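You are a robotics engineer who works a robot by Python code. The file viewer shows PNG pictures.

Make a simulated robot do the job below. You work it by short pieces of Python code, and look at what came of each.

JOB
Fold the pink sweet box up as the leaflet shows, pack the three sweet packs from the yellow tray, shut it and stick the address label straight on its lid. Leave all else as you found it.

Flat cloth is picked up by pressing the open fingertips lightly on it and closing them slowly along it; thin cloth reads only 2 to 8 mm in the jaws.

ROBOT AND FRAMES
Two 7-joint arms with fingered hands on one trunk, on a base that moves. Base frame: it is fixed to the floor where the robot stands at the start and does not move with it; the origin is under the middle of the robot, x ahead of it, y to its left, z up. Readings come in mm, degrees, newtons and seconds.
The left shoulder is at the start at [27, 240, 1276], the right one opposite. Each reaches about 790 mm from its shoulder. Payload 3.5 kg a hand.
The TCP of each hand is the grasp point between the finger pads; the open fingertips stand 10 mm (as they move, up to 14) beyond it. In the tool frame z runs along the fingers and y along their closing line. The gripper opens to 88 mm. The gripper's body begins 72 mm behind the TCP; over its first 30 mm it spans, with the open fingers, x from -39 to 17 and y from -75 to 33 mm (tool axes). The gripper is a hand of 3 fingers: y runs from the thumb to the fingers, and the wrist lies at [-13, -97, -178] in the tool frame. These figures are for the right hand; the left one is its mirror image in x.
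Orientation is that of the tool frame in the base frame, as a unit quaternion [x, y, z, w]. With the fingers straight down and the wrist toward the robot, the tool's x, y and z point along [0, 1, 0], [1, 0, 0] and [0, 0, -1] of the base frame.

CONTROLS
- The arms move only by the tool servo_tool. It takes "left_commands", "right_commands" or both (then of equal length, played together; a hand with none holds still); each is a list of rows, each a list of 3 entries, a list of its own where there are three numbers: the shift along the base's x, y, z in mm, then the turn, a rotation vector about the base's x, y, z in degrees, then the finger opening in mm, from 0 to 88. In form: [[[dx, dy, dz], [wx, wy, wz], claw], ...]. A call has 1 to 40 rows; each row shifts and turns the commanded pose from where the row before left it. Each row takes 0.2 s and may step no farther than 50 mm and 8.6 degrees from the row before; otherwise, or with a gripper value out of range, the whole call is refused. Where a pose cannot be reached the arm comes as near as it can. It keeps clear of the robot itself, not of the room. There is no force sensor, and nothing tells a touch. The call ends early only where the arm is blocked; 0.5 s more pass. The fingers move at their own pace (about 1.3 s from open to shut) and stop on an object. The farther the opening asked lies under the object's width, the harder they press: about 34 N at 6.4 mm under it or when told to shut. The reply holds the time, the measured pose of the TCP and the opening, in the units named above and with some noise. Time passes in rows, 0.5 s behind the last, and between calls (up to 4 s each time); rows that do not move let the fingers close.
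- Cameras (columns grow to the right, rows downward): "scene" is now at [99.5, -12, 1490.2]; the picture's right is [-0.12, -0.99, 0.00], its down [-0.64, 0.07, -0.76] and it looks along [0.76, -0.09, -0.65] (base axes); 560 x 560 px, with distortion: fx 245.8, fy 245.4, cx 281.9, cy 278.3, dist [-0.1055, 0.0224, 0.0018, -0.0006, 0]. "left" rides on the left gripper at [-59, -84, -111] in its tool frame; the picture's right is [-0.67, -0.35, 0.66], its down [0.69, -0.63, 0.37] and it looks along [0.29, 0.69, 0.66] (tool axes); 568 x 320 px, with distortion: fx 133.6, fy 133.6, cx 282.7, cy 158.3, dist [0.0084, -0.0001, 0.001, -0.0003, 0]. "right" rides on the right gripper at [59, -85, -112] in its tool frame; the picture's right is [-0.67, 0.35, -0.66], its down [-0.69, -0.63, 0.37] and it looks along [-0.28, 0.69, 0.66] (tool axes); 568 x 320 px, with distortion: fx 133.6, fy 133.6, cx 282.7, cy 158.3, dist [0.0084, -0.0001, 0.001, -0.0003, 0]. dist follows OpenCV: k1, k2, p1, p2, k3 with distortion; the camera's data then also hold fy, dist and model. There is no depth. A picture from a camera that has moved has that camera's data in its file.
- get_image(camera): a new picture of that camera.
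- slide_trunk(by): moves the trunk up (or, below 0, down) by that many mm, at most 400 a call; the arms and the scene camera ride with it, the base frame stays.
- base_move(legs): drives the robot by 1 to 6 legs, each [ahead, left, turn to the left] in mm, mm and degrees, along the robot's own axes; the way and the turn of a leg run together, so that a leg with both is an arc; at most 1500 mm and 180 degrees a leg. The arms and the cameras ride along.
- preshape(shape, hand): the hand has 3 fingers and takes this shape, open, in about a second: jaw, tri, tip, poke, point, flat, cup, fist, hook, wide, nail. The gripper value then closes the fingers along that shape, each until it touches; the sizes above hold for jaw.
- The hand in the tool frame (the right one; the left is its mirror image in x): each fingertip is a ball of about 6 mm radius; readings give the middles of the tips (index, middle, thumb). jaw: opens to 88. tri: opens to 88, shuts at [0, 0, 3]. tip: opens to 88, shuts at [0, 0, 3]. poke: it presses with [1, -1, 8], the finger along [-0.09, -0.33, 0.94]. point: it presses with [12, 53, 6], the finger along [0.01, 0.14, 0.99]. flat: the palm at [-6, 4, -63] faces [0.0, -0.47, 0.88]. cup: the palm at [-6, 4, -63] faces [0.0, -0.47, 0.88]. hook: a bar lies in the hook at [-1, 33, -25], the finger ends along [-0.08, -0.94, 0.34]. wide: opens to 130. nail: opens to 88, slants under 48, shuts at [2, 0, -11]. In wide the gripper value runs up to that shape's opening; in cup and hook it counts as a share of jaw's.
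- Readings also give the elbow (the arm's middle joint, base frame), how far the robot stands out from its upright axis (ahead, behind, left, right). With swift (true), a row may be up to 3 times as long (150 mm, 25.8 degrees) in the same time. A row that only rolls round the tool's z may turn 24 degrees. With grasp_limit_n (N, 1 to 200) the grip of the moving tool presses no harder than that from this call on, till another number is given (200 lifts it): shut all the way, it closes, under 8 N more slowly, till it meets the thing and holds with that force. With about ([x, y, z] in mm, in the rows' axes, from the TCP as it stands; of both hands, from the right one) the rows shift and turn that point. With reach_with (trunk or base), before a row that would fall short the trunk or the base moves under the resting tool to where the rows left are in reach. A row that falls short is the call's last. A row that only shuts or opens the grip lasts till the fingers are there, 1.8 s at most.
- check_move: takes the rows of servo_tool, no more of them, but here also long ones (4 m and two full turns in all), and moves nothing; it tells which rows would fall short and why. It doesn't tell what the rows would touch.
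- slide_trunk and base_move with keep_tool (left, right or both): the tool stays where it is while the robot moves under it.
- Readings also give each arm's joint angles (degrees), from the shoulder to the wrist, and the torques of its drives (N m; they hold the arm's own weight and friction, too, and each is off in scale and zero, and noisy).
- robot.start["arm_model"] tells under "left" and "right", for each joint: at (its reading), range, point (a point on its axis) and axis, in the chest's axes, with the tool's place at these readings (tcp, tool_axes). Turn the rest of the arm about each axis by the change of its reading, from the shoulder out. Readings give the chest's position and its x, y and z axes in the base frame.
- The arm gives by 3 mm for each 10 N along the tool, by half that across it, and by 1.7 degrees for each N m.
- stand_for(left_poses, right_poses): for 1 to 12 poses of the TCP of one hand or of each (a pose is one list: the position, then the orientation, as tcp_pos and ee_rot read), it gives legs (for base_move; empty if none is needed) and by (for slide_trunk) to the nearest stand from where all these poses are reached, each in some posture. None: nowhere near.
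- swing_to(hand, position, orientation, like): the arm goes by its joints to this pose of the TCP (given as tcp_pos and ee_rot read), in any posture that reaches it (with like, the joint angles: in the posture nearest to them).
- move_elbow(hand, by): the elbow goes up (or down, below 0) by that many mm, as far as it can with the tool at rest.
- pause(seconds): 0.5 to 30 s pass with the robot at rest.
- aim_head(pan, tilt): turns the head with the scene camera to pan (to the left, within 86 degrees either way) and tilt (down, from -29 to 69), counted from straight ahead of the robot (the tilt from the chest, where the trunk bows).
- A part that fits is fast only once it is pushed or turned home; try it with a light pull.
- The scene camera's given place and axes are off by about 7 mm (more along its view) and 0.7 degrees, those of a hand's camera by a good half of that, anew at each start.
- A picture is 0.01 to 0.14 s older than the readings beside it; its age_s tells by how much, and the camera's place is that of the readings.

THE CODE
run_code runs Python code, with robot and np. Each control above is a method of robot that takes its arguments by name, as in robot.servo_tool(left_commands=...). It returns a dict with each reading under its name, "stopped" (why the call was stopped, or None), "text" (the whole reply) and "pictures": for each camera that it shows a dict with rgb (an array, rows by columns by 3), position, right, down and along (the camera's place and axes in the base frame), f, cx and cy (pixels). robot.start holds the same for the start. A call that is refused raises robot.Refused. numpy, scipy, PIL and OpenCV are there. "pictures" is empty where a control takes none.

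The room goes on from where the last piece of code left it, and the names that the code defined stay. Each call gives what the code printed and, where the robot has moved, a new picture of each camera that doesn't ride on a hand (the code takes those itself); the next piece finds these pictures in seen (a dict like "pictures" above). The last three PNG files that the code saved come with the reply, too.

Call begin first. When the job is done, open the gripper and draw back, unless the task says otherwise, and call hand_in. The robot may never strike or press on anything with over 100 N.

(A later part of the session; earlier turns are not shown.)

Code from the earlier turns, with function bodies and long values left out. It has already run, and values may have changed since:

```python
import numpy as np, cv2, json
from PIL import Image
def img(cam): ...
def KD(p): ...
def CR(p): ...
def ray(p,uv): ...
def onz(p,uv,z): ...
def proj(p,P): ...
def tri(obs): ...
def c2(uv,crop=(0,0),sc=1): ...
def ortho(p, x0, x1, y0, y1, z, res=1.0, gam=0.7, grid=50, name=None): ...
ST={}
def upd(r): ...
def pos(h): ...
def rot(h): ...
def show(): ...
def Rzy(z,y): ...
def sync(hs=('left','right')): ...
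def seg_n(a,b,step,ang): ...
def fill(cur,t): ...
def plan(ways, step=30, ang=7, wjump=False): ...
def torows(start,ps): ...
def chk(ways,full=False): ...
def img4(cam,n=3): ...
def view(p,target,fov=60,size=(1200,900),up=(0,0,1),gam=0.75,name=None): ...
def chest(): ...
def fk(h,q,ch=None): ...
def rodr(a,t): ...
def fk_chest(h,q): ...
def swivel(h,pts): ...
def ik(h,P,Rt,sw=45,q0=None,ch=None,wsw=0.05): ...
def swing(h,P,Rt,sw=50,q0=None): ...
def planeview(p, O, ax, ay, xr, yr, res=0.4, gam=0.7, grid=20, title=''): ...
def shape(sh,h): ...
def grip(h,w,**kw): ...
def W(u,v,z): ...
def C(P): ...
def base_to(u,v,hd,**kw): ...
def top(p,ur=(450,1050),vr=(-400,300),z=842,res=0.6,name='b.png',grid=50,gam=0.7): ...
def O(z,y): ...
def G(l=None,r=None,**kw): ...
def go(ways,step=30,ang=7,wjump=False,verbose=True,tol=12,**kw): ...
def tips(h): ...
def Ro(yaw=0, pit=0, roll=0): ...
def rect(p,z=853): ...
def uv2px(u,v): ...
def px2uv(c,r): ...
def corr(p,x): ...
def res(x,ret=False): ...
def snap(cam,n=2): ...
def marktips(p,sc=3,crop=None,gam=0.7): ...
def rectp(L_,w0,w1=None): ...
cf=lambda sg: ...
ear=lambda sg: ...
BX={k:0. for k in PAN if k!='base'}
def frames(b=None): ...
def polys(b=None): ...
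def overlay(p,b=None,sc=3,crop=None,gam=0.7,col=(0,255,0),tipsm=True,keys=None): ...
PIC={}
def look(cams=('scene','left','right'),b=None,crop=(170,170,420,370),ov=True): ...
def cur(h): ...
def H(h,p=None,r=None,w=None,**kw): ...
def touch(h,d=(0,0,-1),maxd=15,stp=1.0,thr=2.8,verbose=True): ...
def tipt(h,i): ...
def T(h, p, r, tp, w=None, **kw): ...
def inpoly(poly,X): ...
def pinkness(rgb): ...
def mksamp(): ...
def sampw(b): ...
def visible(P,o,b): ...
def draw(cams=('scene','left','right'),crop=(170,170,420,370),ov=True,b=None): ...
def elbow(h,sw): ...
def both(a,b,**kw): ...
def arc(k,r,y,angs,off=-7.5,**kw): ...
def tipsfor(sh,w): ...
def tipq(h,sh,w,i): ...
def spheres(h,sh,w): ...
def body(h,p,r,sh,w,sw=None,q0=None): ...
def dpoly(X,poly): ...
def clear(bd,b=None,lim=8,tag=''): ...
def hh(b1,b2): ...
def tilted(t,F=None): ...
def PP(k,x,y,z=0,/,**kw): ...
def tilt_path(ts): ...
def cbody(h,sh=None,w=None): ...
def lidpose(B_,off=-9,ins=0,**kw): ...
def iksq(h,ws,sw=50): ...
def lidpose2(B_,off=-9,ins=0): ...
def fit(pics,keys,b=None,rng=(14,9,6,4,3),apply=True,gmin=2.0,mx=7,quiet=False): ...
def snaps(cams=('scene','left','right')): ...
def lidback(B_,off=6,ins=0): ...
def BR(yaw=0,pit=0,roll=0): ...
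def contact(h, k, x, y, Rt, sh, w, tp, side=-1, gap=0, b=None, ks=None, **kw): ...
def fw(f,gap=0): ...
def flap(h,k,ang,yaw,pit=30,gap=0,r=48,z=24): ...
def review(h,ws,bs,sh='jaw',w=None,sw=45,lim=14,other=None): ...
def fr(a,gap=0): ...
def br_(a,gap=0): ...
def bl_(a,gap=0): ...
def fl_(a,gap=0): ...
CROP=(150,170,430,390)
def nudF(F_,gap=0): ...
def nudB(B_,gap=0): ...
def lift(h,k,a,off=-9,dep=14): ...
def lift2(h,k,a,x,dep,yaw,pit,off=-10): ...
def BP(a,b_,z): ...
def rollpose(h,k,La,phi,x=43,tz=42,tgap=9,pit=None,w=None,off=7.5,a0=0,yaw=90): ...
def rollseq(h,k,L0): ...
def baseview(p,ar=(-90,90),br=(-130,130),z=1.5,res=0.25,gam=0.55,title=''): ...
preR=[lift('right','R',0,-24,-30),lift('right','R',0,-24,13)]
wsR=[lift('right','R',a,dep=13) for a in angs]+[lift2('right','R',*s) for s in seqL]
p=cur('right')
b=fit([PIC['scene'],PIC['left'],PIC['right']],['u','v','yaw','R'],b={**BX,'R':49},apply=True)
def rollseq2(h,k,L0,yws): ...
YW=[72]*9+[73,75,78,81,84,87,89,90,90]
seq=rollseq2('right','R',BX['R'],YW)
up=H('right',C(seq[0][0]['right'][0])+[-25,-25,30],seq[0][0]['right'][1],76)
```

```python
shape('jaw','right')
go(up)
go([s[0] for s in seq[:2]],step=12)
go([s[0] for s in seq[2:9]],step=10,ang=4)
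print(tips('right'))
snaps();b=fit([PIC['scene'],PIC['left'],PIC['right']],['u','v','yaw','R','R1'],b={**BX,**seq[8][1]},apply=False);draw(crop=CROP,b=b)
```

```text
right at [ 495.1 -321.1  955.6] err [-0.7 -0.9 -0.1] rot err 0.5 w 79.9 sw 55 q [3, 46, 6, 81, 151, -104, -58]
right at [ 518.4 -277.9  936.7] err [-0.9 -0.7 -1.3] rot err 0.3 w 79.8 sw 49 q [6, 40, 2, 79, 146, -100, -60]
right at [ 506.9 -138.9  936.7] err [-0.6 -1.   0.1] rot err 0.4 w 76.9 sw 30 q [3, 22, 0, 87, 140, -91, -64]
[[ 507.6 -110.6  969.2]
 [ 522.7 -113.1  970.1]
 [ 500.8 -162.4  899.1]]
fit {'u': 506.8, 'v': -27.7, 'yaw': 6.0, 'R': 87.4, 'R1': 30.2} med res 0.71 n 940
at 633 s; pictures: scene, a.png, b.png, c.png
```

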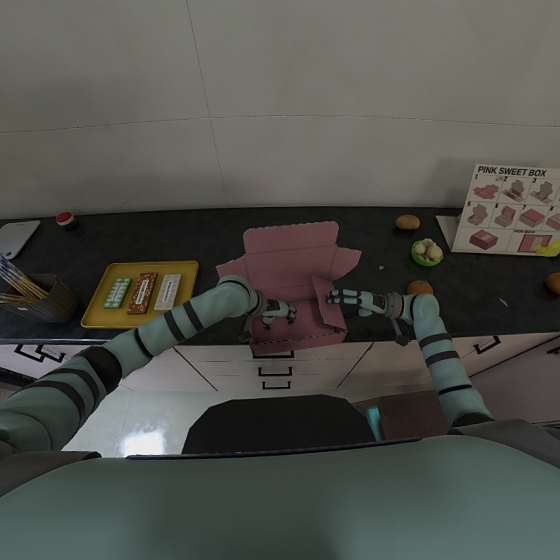

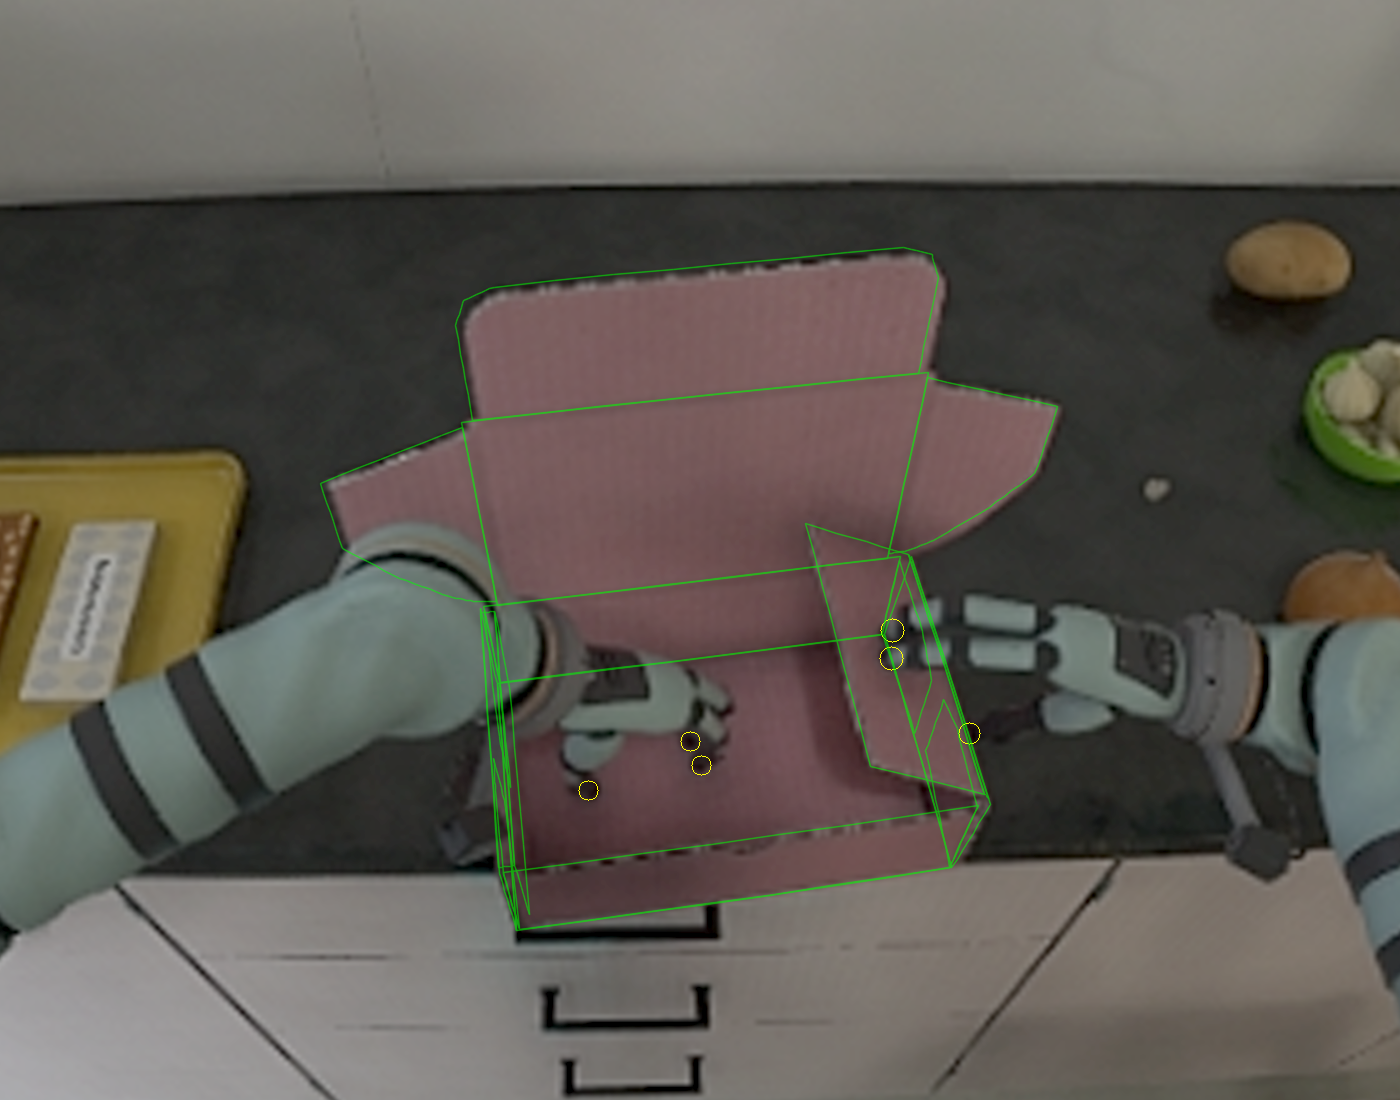

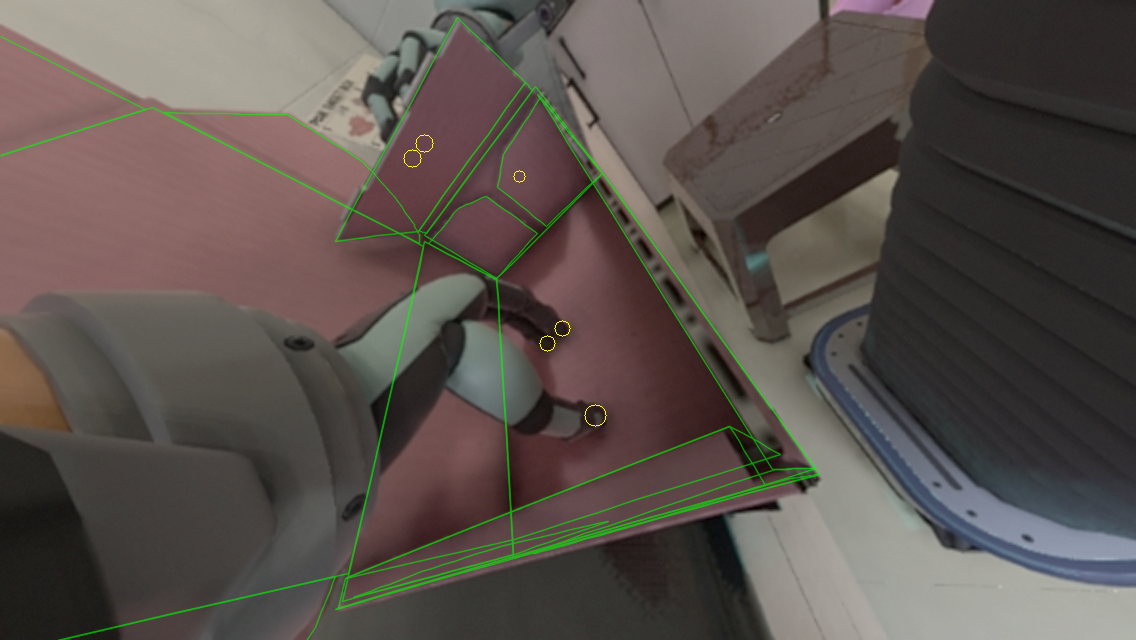

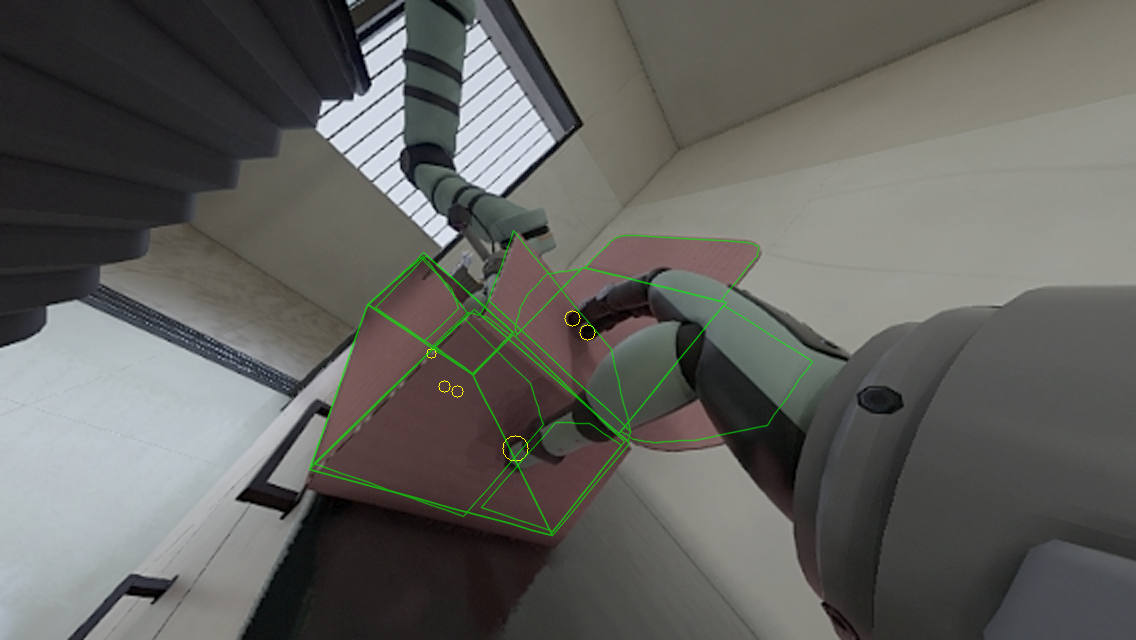

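```python
BX.update(u=506.8,v=-28.0,yaw=6.0)
seq=rollseq2('right','R',52,YW)
elbow('right',42)
go([s[0] for s in seq[9:13]],step=10,ang=4)
print(tips('right'))
snaps();b=fit([PIC['scene'],PIC['left'],PIC['right']],['u','v','yaw','R','R2'],b={**BX,**seq[12][1]},apply=False);draw(crop=CROP,b=b)
view(PIC['left'],W(*PP('base',0,-100,40)),fov=60,size=(1200,900),name='b.png');
```

```text
right swivel now 39 [-0.6 -1.   0.1]
right at [ 509.3 -126.3  913.1] err [-1.2  0.5  0.8] rot err 0.6 w 61.8 sw 48 q [12, 36, -18, 92, 125, -81, -57]
[[ 506.   -94.   927.4]
 [ 519.8  -95.9  928.6]
 [ 508.5 -152.3  893.8]]
fit {'u': 508.2, 'v': -30.9, 'yaw': 6.5, 'R': 92.4, 'R2': 50.0} med res 0.81 n 920
at 637 s; pictures: scene, a.png, c.png, b.png
```

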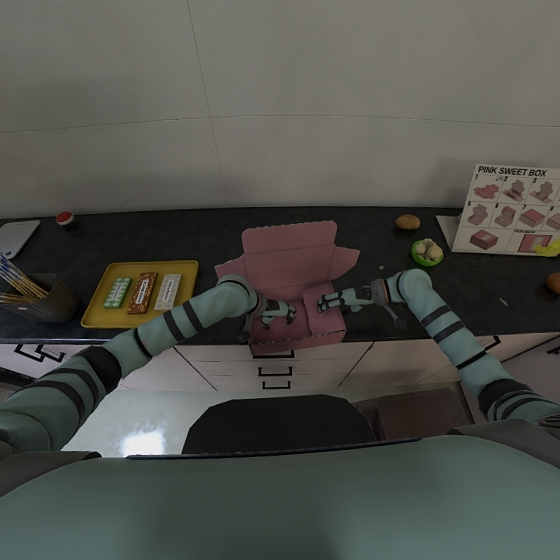

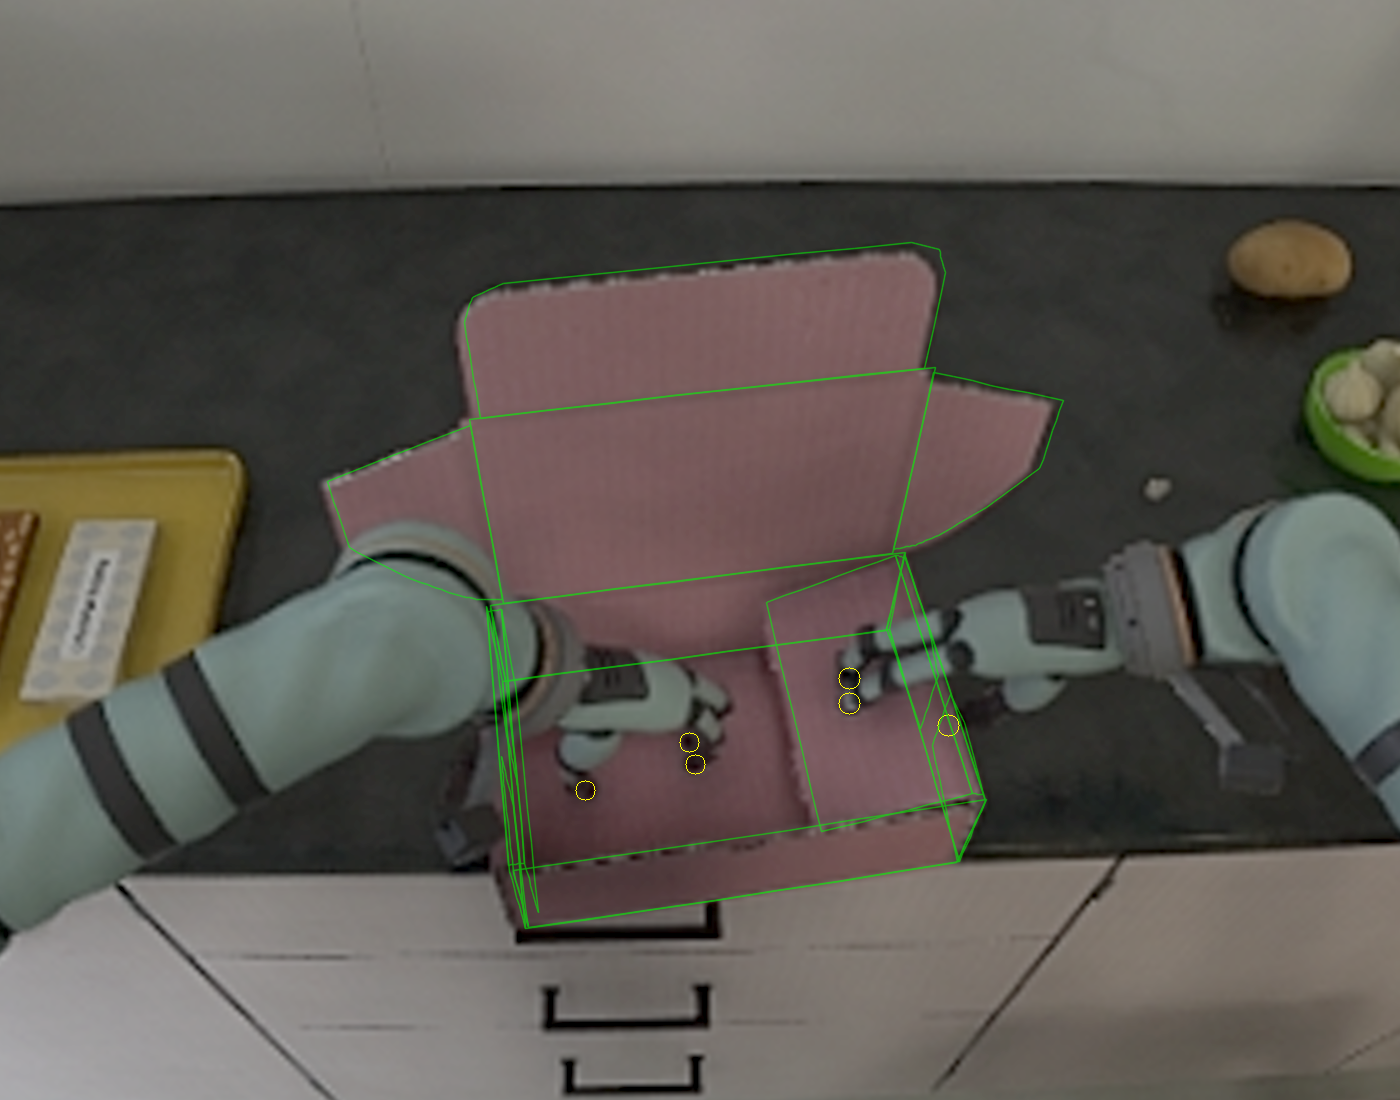

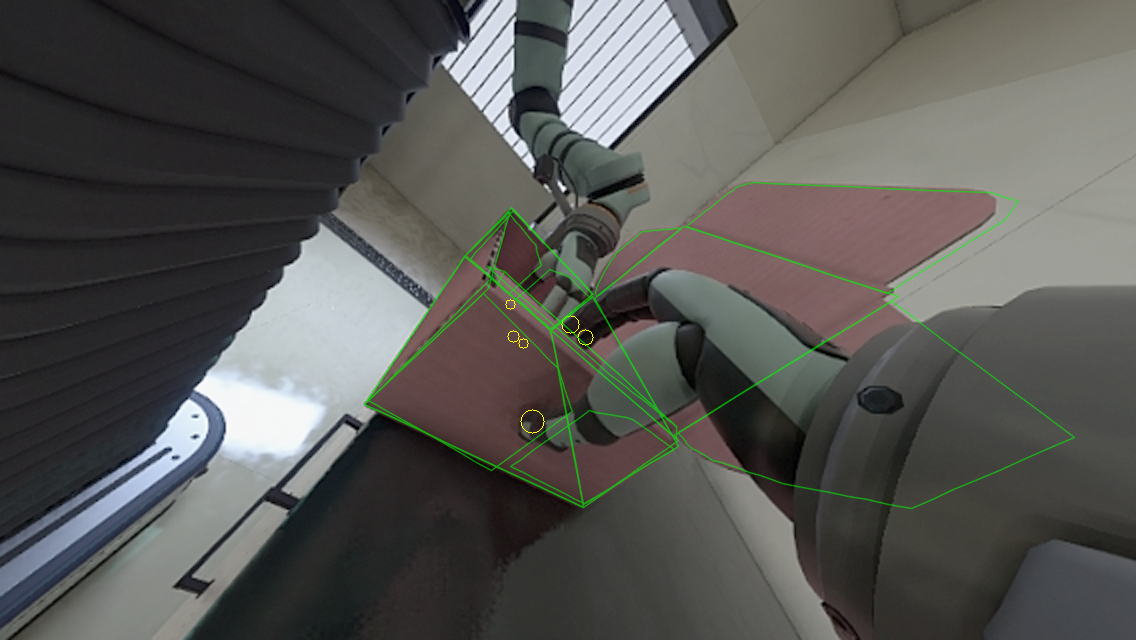

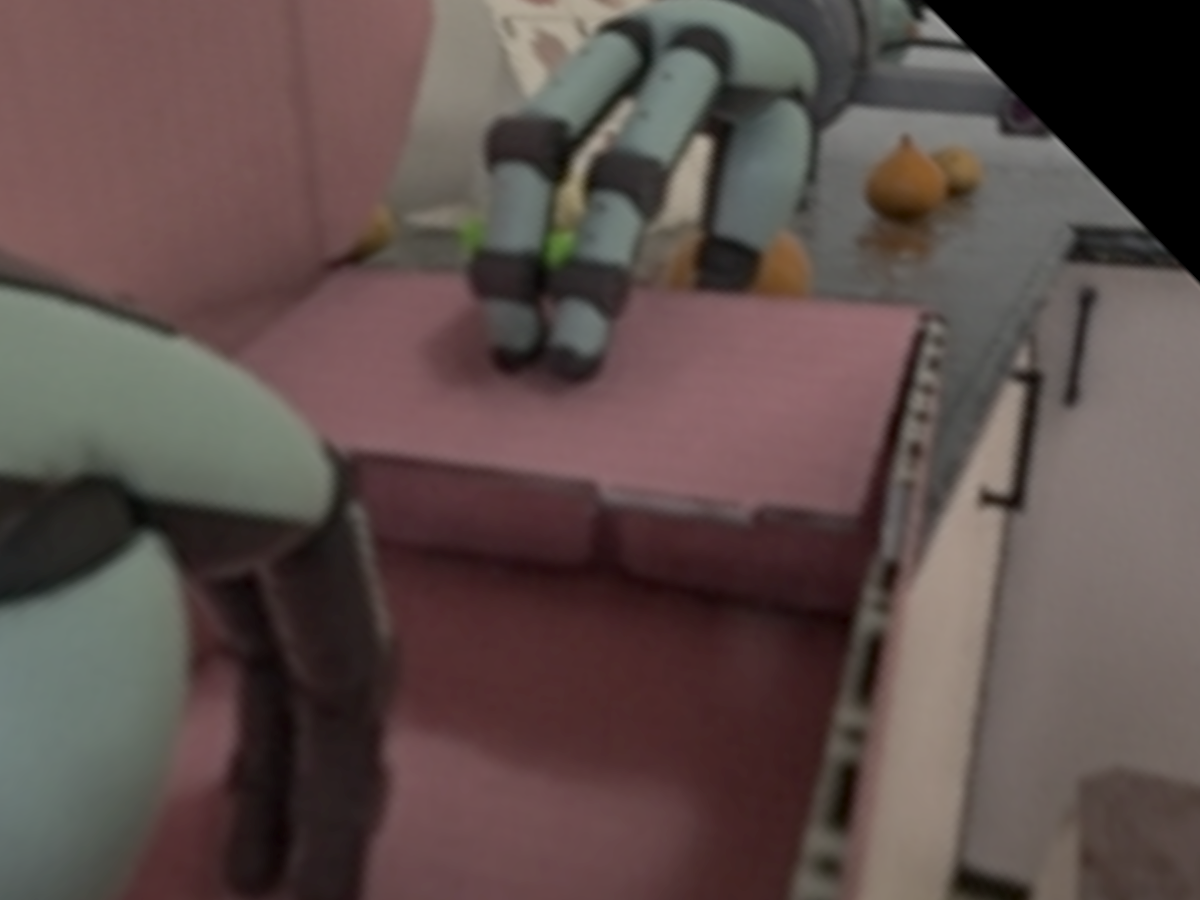

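```python
b=fit([PIC['scene'],PIC['left']],['u','v','yaw','roll'],b={**BX,'v':-25,'R':90,'R1':55,'R2':52},apply=False)
BX.update(v=-26.0,yaw=6.2)
seq=rollseq2('right','R',52,YW)
go([s[0] for s in seq[13:16]],step=8,ang=4)
print(tips('right'),cur('right'))
p0=BP(0,-113.5,41)
go(H('right',p0,BR(90,6),12),step=5,ang=3)
grip('right',0,grasp_limit_n=200)
print(tips('right').round(1).tolist(),ST['right_width'])
for pit in (10,14,18):
    go(H('right',p0,BR(90,pit),0),verbose=False)
    print(pit,tips('right').round(1).tolist(),ST['right_width'],C(pos('right'))-cur('right'))
snaps();b=fit([PIC['scene'],PIC['left'],PIC['right']],['u','v','yaw'],b={**BX,'R':90,'R1':90,'R2':88},apply=False);draw(crop=CROP,b=b)
view(PIC['left'],W(*PP('base',0,-100,40)),fov=60,size=(1200,900),name='b.png');
im=np.hstack([baseview(PIC[c],br=(-135,-30),res=0.2,title=c) for c in('left','scene')]);Image.fromarray(im).save('c.png')
```

```text
fit {'u': 507.2, 'v': -23.1, 'yaw': 6.3, 'roll': 0.4} med res 0.76 n 590
right at [ 513.7 -132.7  898.8] err [-2.4  0.5  0.5] rot err 0.3 w 30.5 sw 56 q [24, 41, -31, 96, 110, -86, -40]
[[ 507.3 -112.2  898.6]
 [ 520.9 -110.8  897.4]
 [ 515.1 -151.6  894.7]] [ 516.1 -133.2  898.3]
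right at [ 517.8 -137.1  896.7] err [-1.2  1.8  2.2] rot err 0.6 w 21.9 sw 56 q [24, 41, -31, 94, 111, -87, -42]
[[511.4, -121.3, 895.0], [525.1, -119.9, 895.7], [517.5, -148.9, 894.6]] 20.3
10 [[508.5, -122.9, 895.5], [522.8, -121.2, 895.5], [517.5, -149.8, 893.5]] 19.1 [-1.5 -0.2  1.1]
14 [[507.0, -123.9, 896.4], [526.3, -121.8, 896.1], [520.0, -149.3, 892.2]] 17.7 [1.  0.1 0.6]
18 [[509.2, -126.0, 896.7], [523.9, -124.0, 895.3], [517.8, -149.6, 891.2]] 17.4 [-1.6 -1.6 -0.1]
fit {'u': 507.5, 'v': -25.5, 'yaw': 6.2} med res 0.95 n 800
at 644 s; pictures: scene, a.png, b.png, c.png
```

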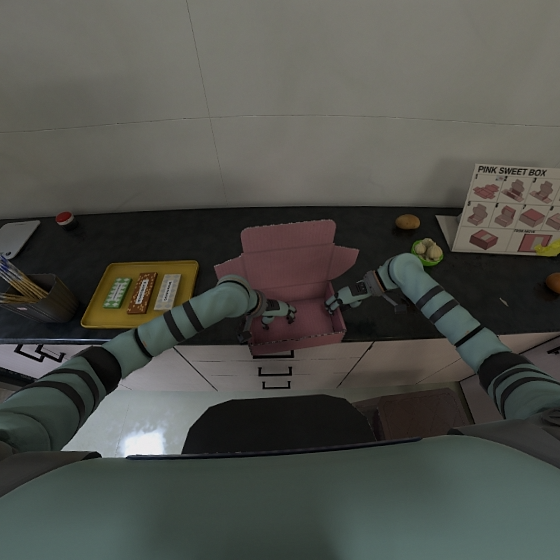

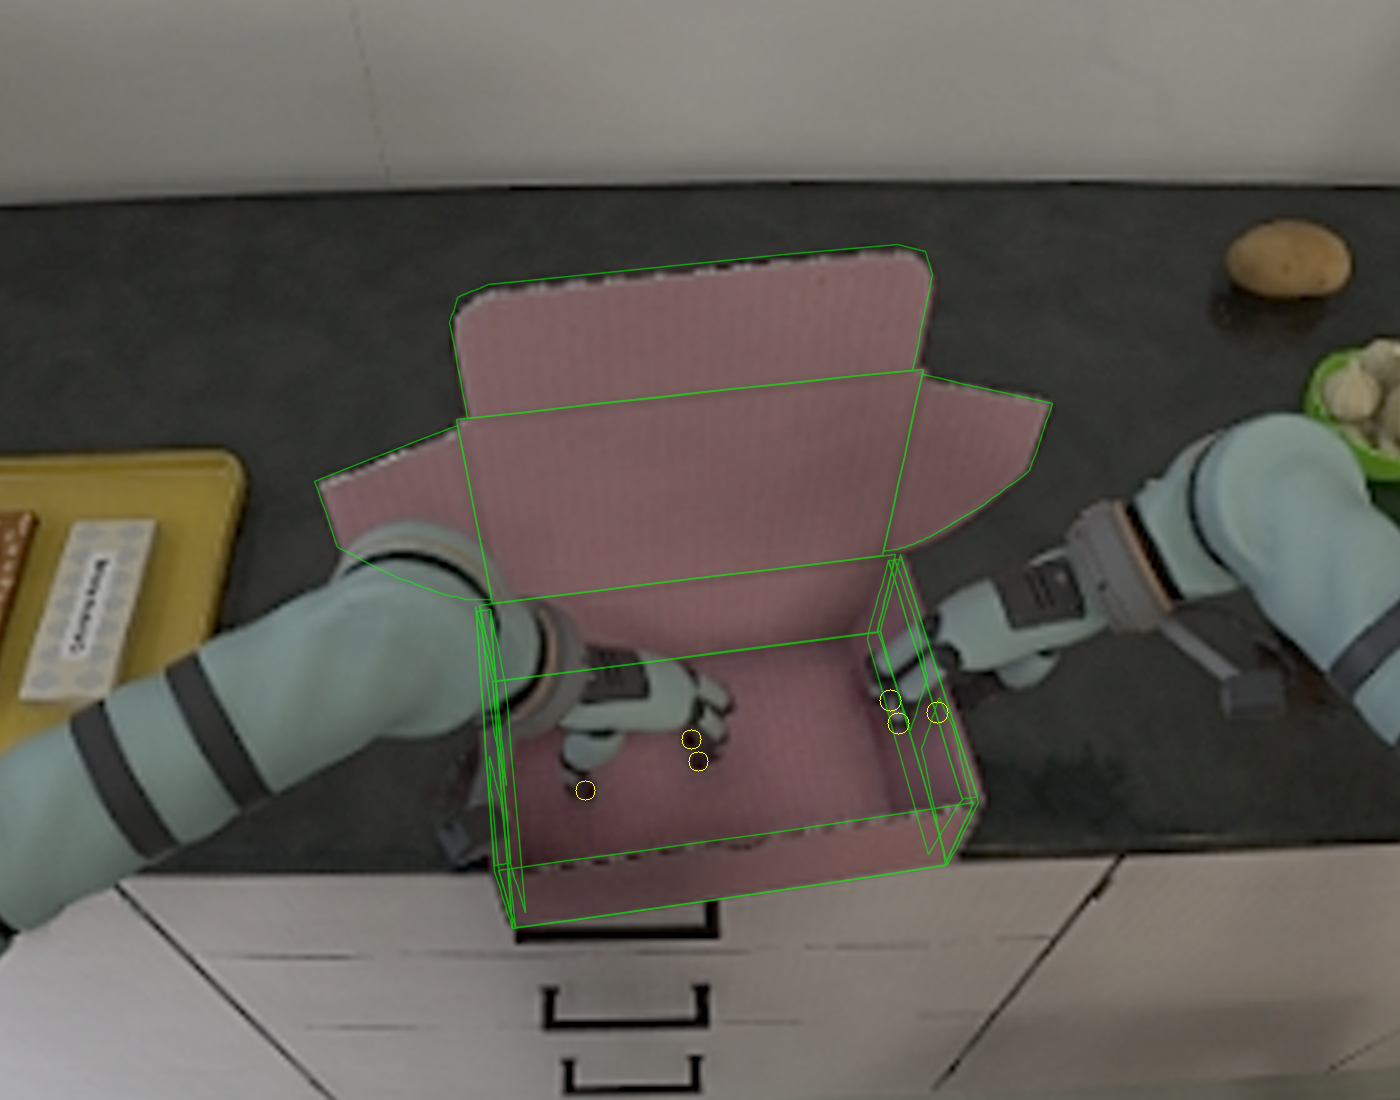

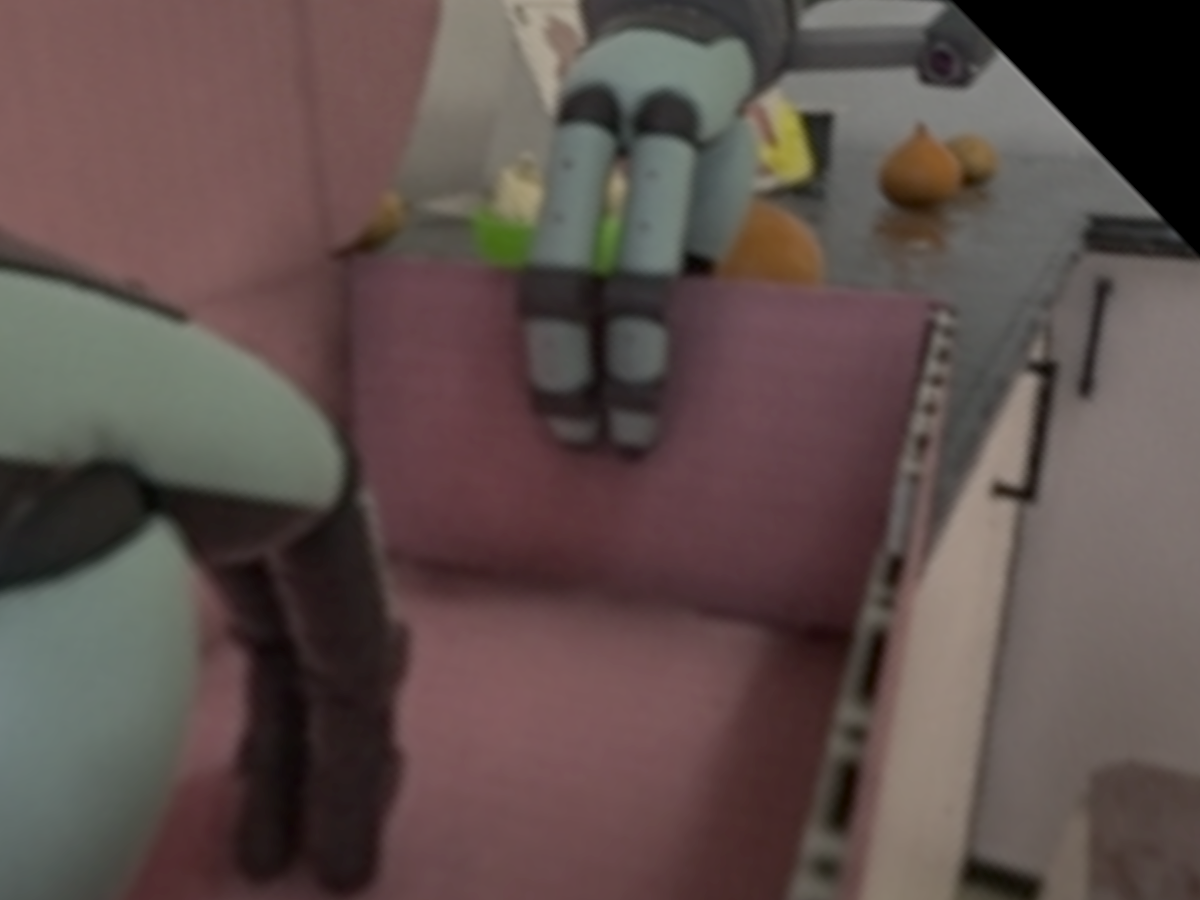

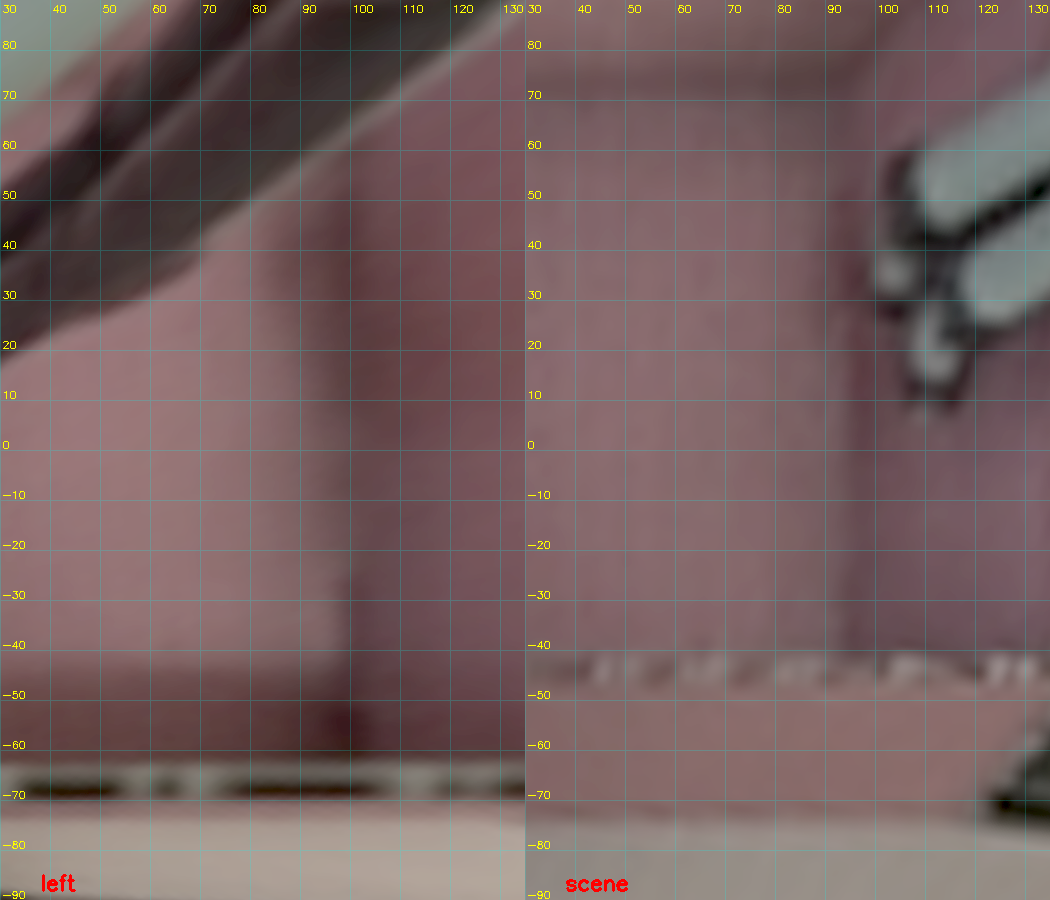

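```python
upd(robot.pause(seconds=0.7));print(tips('right').round(1).tolist(),ST['right_width'])
for d,pit in (((0,-1,1.5),20),((0,-2,3),22)):
    go(H('right',p0+d,BR(90,pit),0),verbose=False);upd(robot.pause(seconds=0.7))
    print(pit,tips('right').round(1).tolist(),ST['right_width'],C(pos('right'))-cur('right'))
    if ST['right_width']<14: break
snaps()
view(PIC['left'],W(*PP('base',0,-100,40)),fov=60,size=(1200,900),name='b.png');
im=np.hstack([baseview(PIC[c],br=(-135,-30),res=0.2,title=c) for c in('left','scene')]);Image.fromarray(im).save('c.png')
```

```text
[[512.1, -132.9, 895.4], [523.5, -131.1, 895.3], [517.5, -149.0, 891.8]] 11.7
20 [[513.6, -134.7, 895.0], [522.9, -133.7, 897.0], [518.4, -149.5, 891.7]] 10.9 [-0.9 -2.8 -1.4]
at 646 s; pictures: scene, b.png, c.png
```

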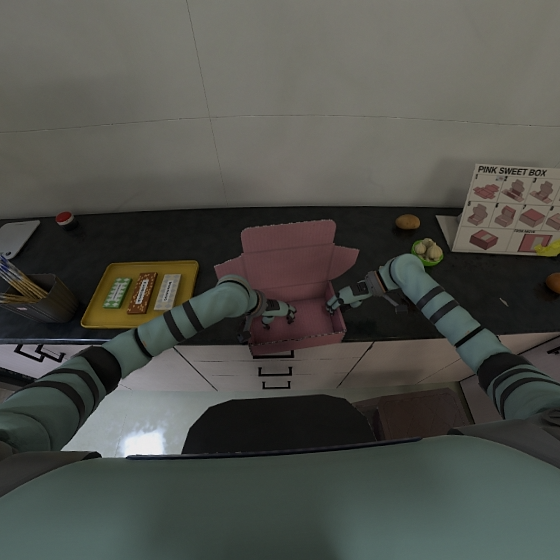

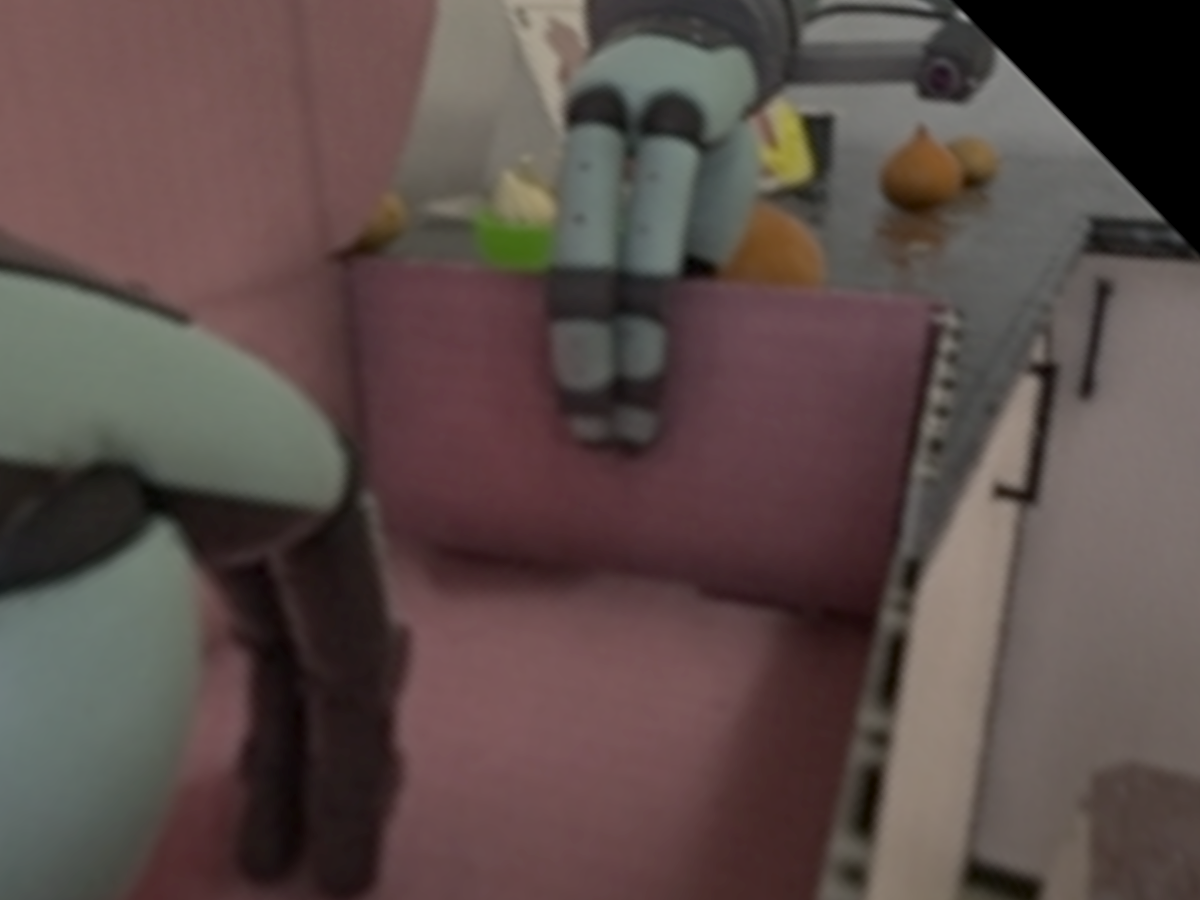

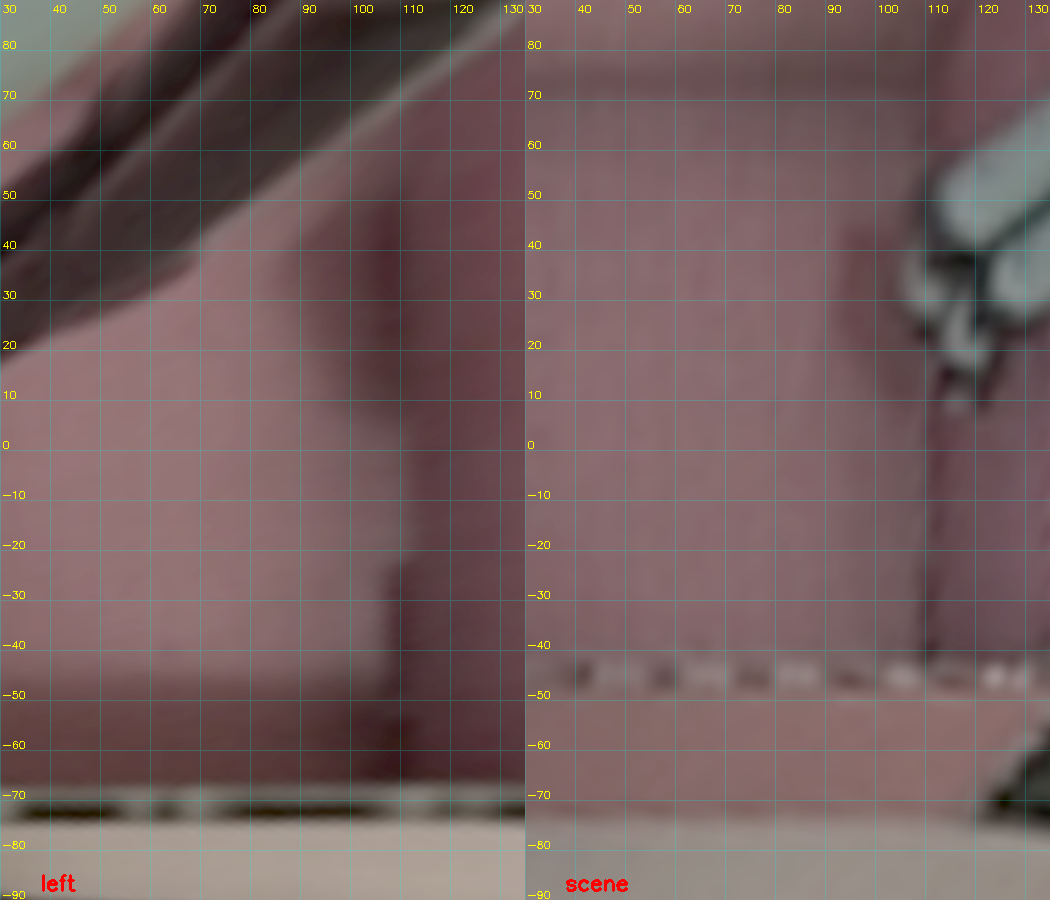

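```python
p1=p0+[0,-1,0]
for pit in (14,8,2,-4,-9):
    go(H('right',p1+[0,0,-0.5],BR(90,pit),0),verbose=False)
    print(pit,tips('right').round(1).tolist(),ST['right_width'],C(pos('right'))-cur('right'))
snaps();im1=baseview(PIC['left'],br=(-135,-60),res=0.2,title='held')
grip('right',24)
go(H('right',cur('right')+[0,0,8],BR(90,0),44),step=5)
snaps()
view(PIC['left'],W(*PP('base',0,-100,40)),fov=60,size=(1200,900),name='b.png');
im=np.hstack([im1]+[baseview(PIC[c],br=(-135,-60),res=0.2,title=c) for c in('left','scene')]);Image.fromarray(im).save('c.png')
```

```text
14 [[512.0, -133.1, 893.8], [528.2, -132.0, 895.1], [517.4, -148.9, 891.4]] 10.7 [-2.4 -1.3  0.3]
8 [[512.7, -133.4, 894.4], [527.5, -131.8, 895.2], [516.8, -148.7, 892.3]] 10.8 [-2.2 -0.8  0.4]
2 [[514.5, -132.7, 893.9], [525.0, -130.8, 895.4], [518.7, -148.1, 893.5]] 11.3 [-0.4 -0.   0.7]
-4 [[514.2, -132.3, 892.9], [526.7, -131.9, 894.1], [519.3, -148.6, 893.9]] 11.4 [-0.7  0.4  0.5]
-9 [[511.4, -133.6, 891.7], [525.5, -131.0, 893.1], [518.1, -147.7, 894.1]] 10.4 [-1.9  1.4  0. ]
right at [ 517.7 -140.7  902.2] err [-1.4 -0.9  0.2] rot err 0.3 w 41.7 sw 59 q [27, 43, -35, 98, 107, -87, -36]
at 652 s; pictures: scene, b.png, c.png
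```

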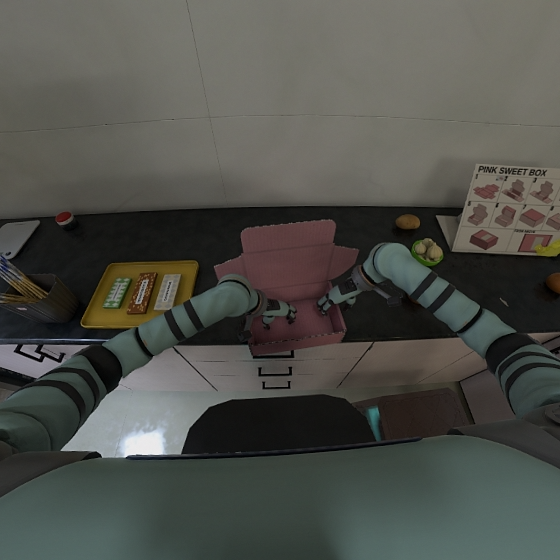

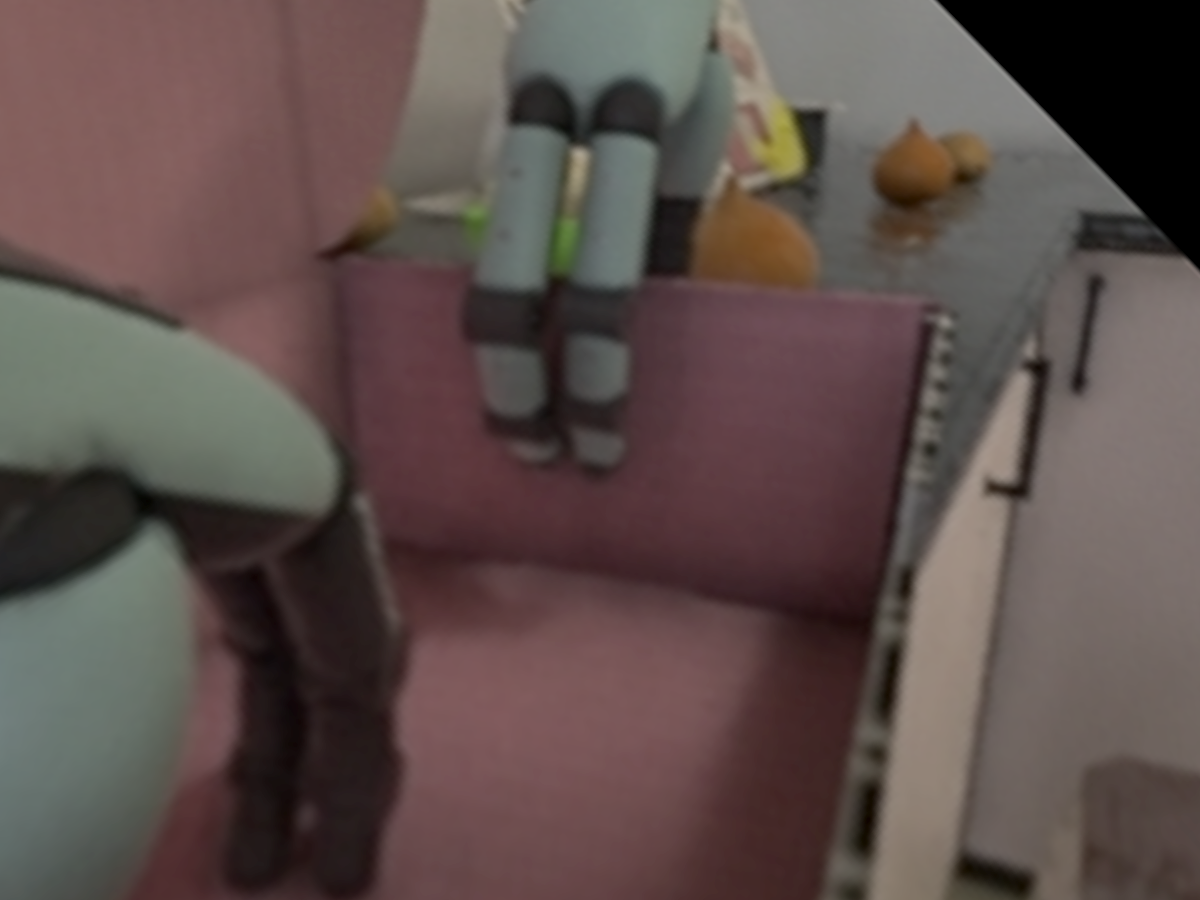

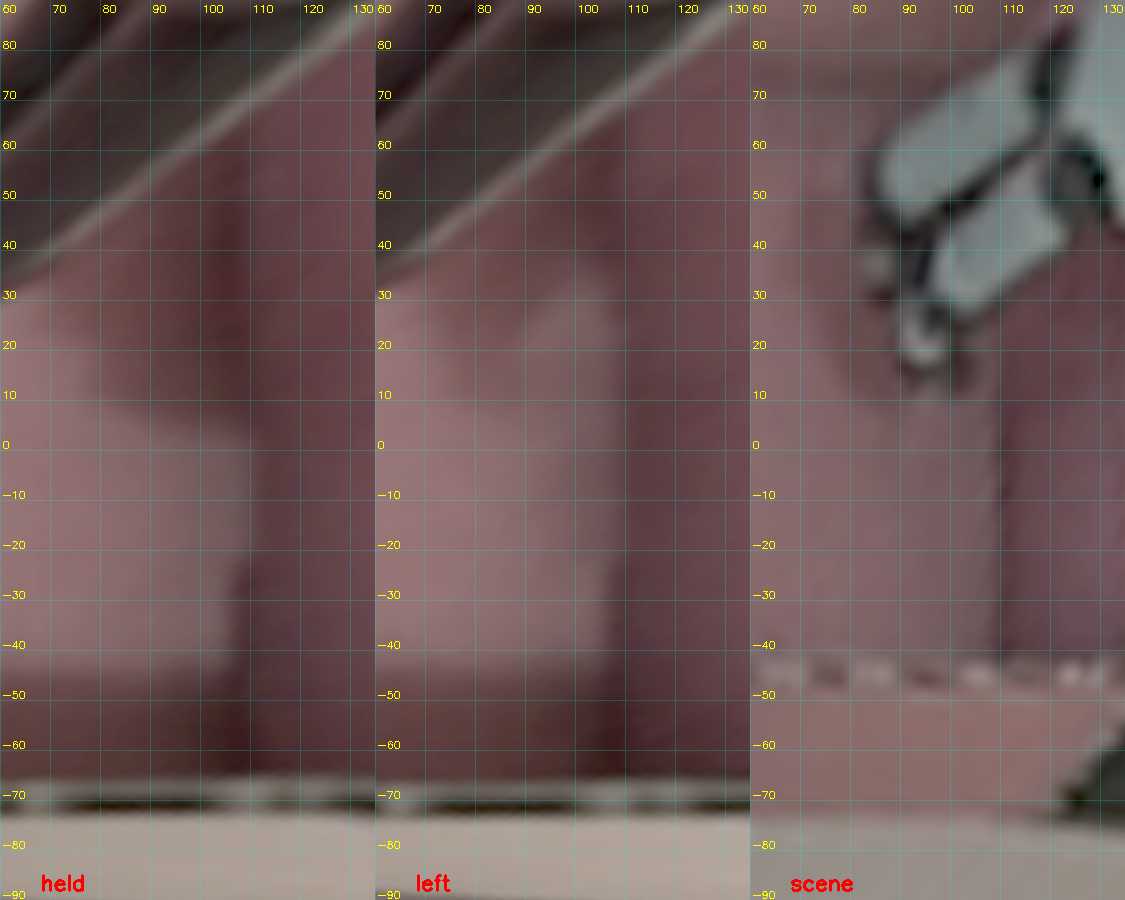

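```python
BX.update(R=90,R1=90,R2=90,FR=90,BR=90,FL=90,BL=90,u=507.5,v=-25.5,yaw=6.2)
go(H('right',cur('right')+[0,0,55]),step=15)
Rt=BR(90,0);go(T('right',BP(0,-112,79.7+1.5+6+6),Rt,tipq('right','jaw',12,(0,1)),12))
upd(robot.pause(seconds=0.5))
touch('right',maxd=20,stp=1.5,thr=4.0)
go(H('right',cur('right')+[0,0,30]),step=10)
go(H('left',cur('left')+[0,0,22]),step=6)
go(H('left',cur('left')+[0,10,95]),step=20)
go(H('left',BP(0,113.5,120),BR(-90,0),44))
snaps();b=fit([PIC['scene'],PIC['left'],PIC['right']],['u','v','yaw','F','B','lid'],apply=True);draw(crop=CROP)
```

```text
right at [ 518.6 -141.9  955.5] err [-0.5 -2.1 -1.5] rot err 0.4 w 42.3 sw 62 q [32, 48, -35, 104, 112, -89, -28]
right at [ 519.  -150.7  949. ] err [ 0.1 -1.8 -0.5] rot err 0.3 w 20.3 sw 63 q [30, 48, -34, 103, 113, -89, -30]
right touch [(0.0, 943.9, 10.7), (-0.6, 941.8, 11.1), (-0.2, 940.6, 11.1), (0.5, 939.9, 10.4), (-0.6, 937.3, 10.4), (0.5, 936.9, 9.8), (1.6, 936.5, 8.5), (1.4, 934.8, 8.4), (2.8, 934.7, 6.6), (4.4, 934.8, 5.0)] 
 tips [[512.6, -136.2, 934.8], [526.3, -137.6, 937.9], [519.1, -160.2, 937.1]] cmd [ 518.9 -149.   934.5]
right at [ 518.9 -148.8  965.6] err [-0.   0.2  1.1] rot err 0.3 w 14.6 sw 63 q [31, 49, -33, 105, 114, -91, -28]
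left at [504.7  13.9 878.1] err [-0.6 -0.1  3.1] rot err 0.5 w 49.7 sw 52 q [35, 26, -54, 98, 69, -68, 5]
left at [504.5  23.7 972.4] err [-0.8 -0.2  2.4] rot err 0.4 w 49.7 sw 57 q [43, 32, -51, 111, 79, -79, 18]
left at [496.1  86.6 976.3] err [ 0.8 -0.8  2.8] rot err 0.4 w 43.9 sw 63 q [40, 43, -47, 113, 95, -78, -1]
fit {'u': 507.8, 'v': -27.3, 'yaw': 6.7, 'F': 90.8, 'B': 89.9, 'lid': -3.0} med res 1.04 n 959
at 664 s; pictures: scene, a.png, b.png, c.png
```

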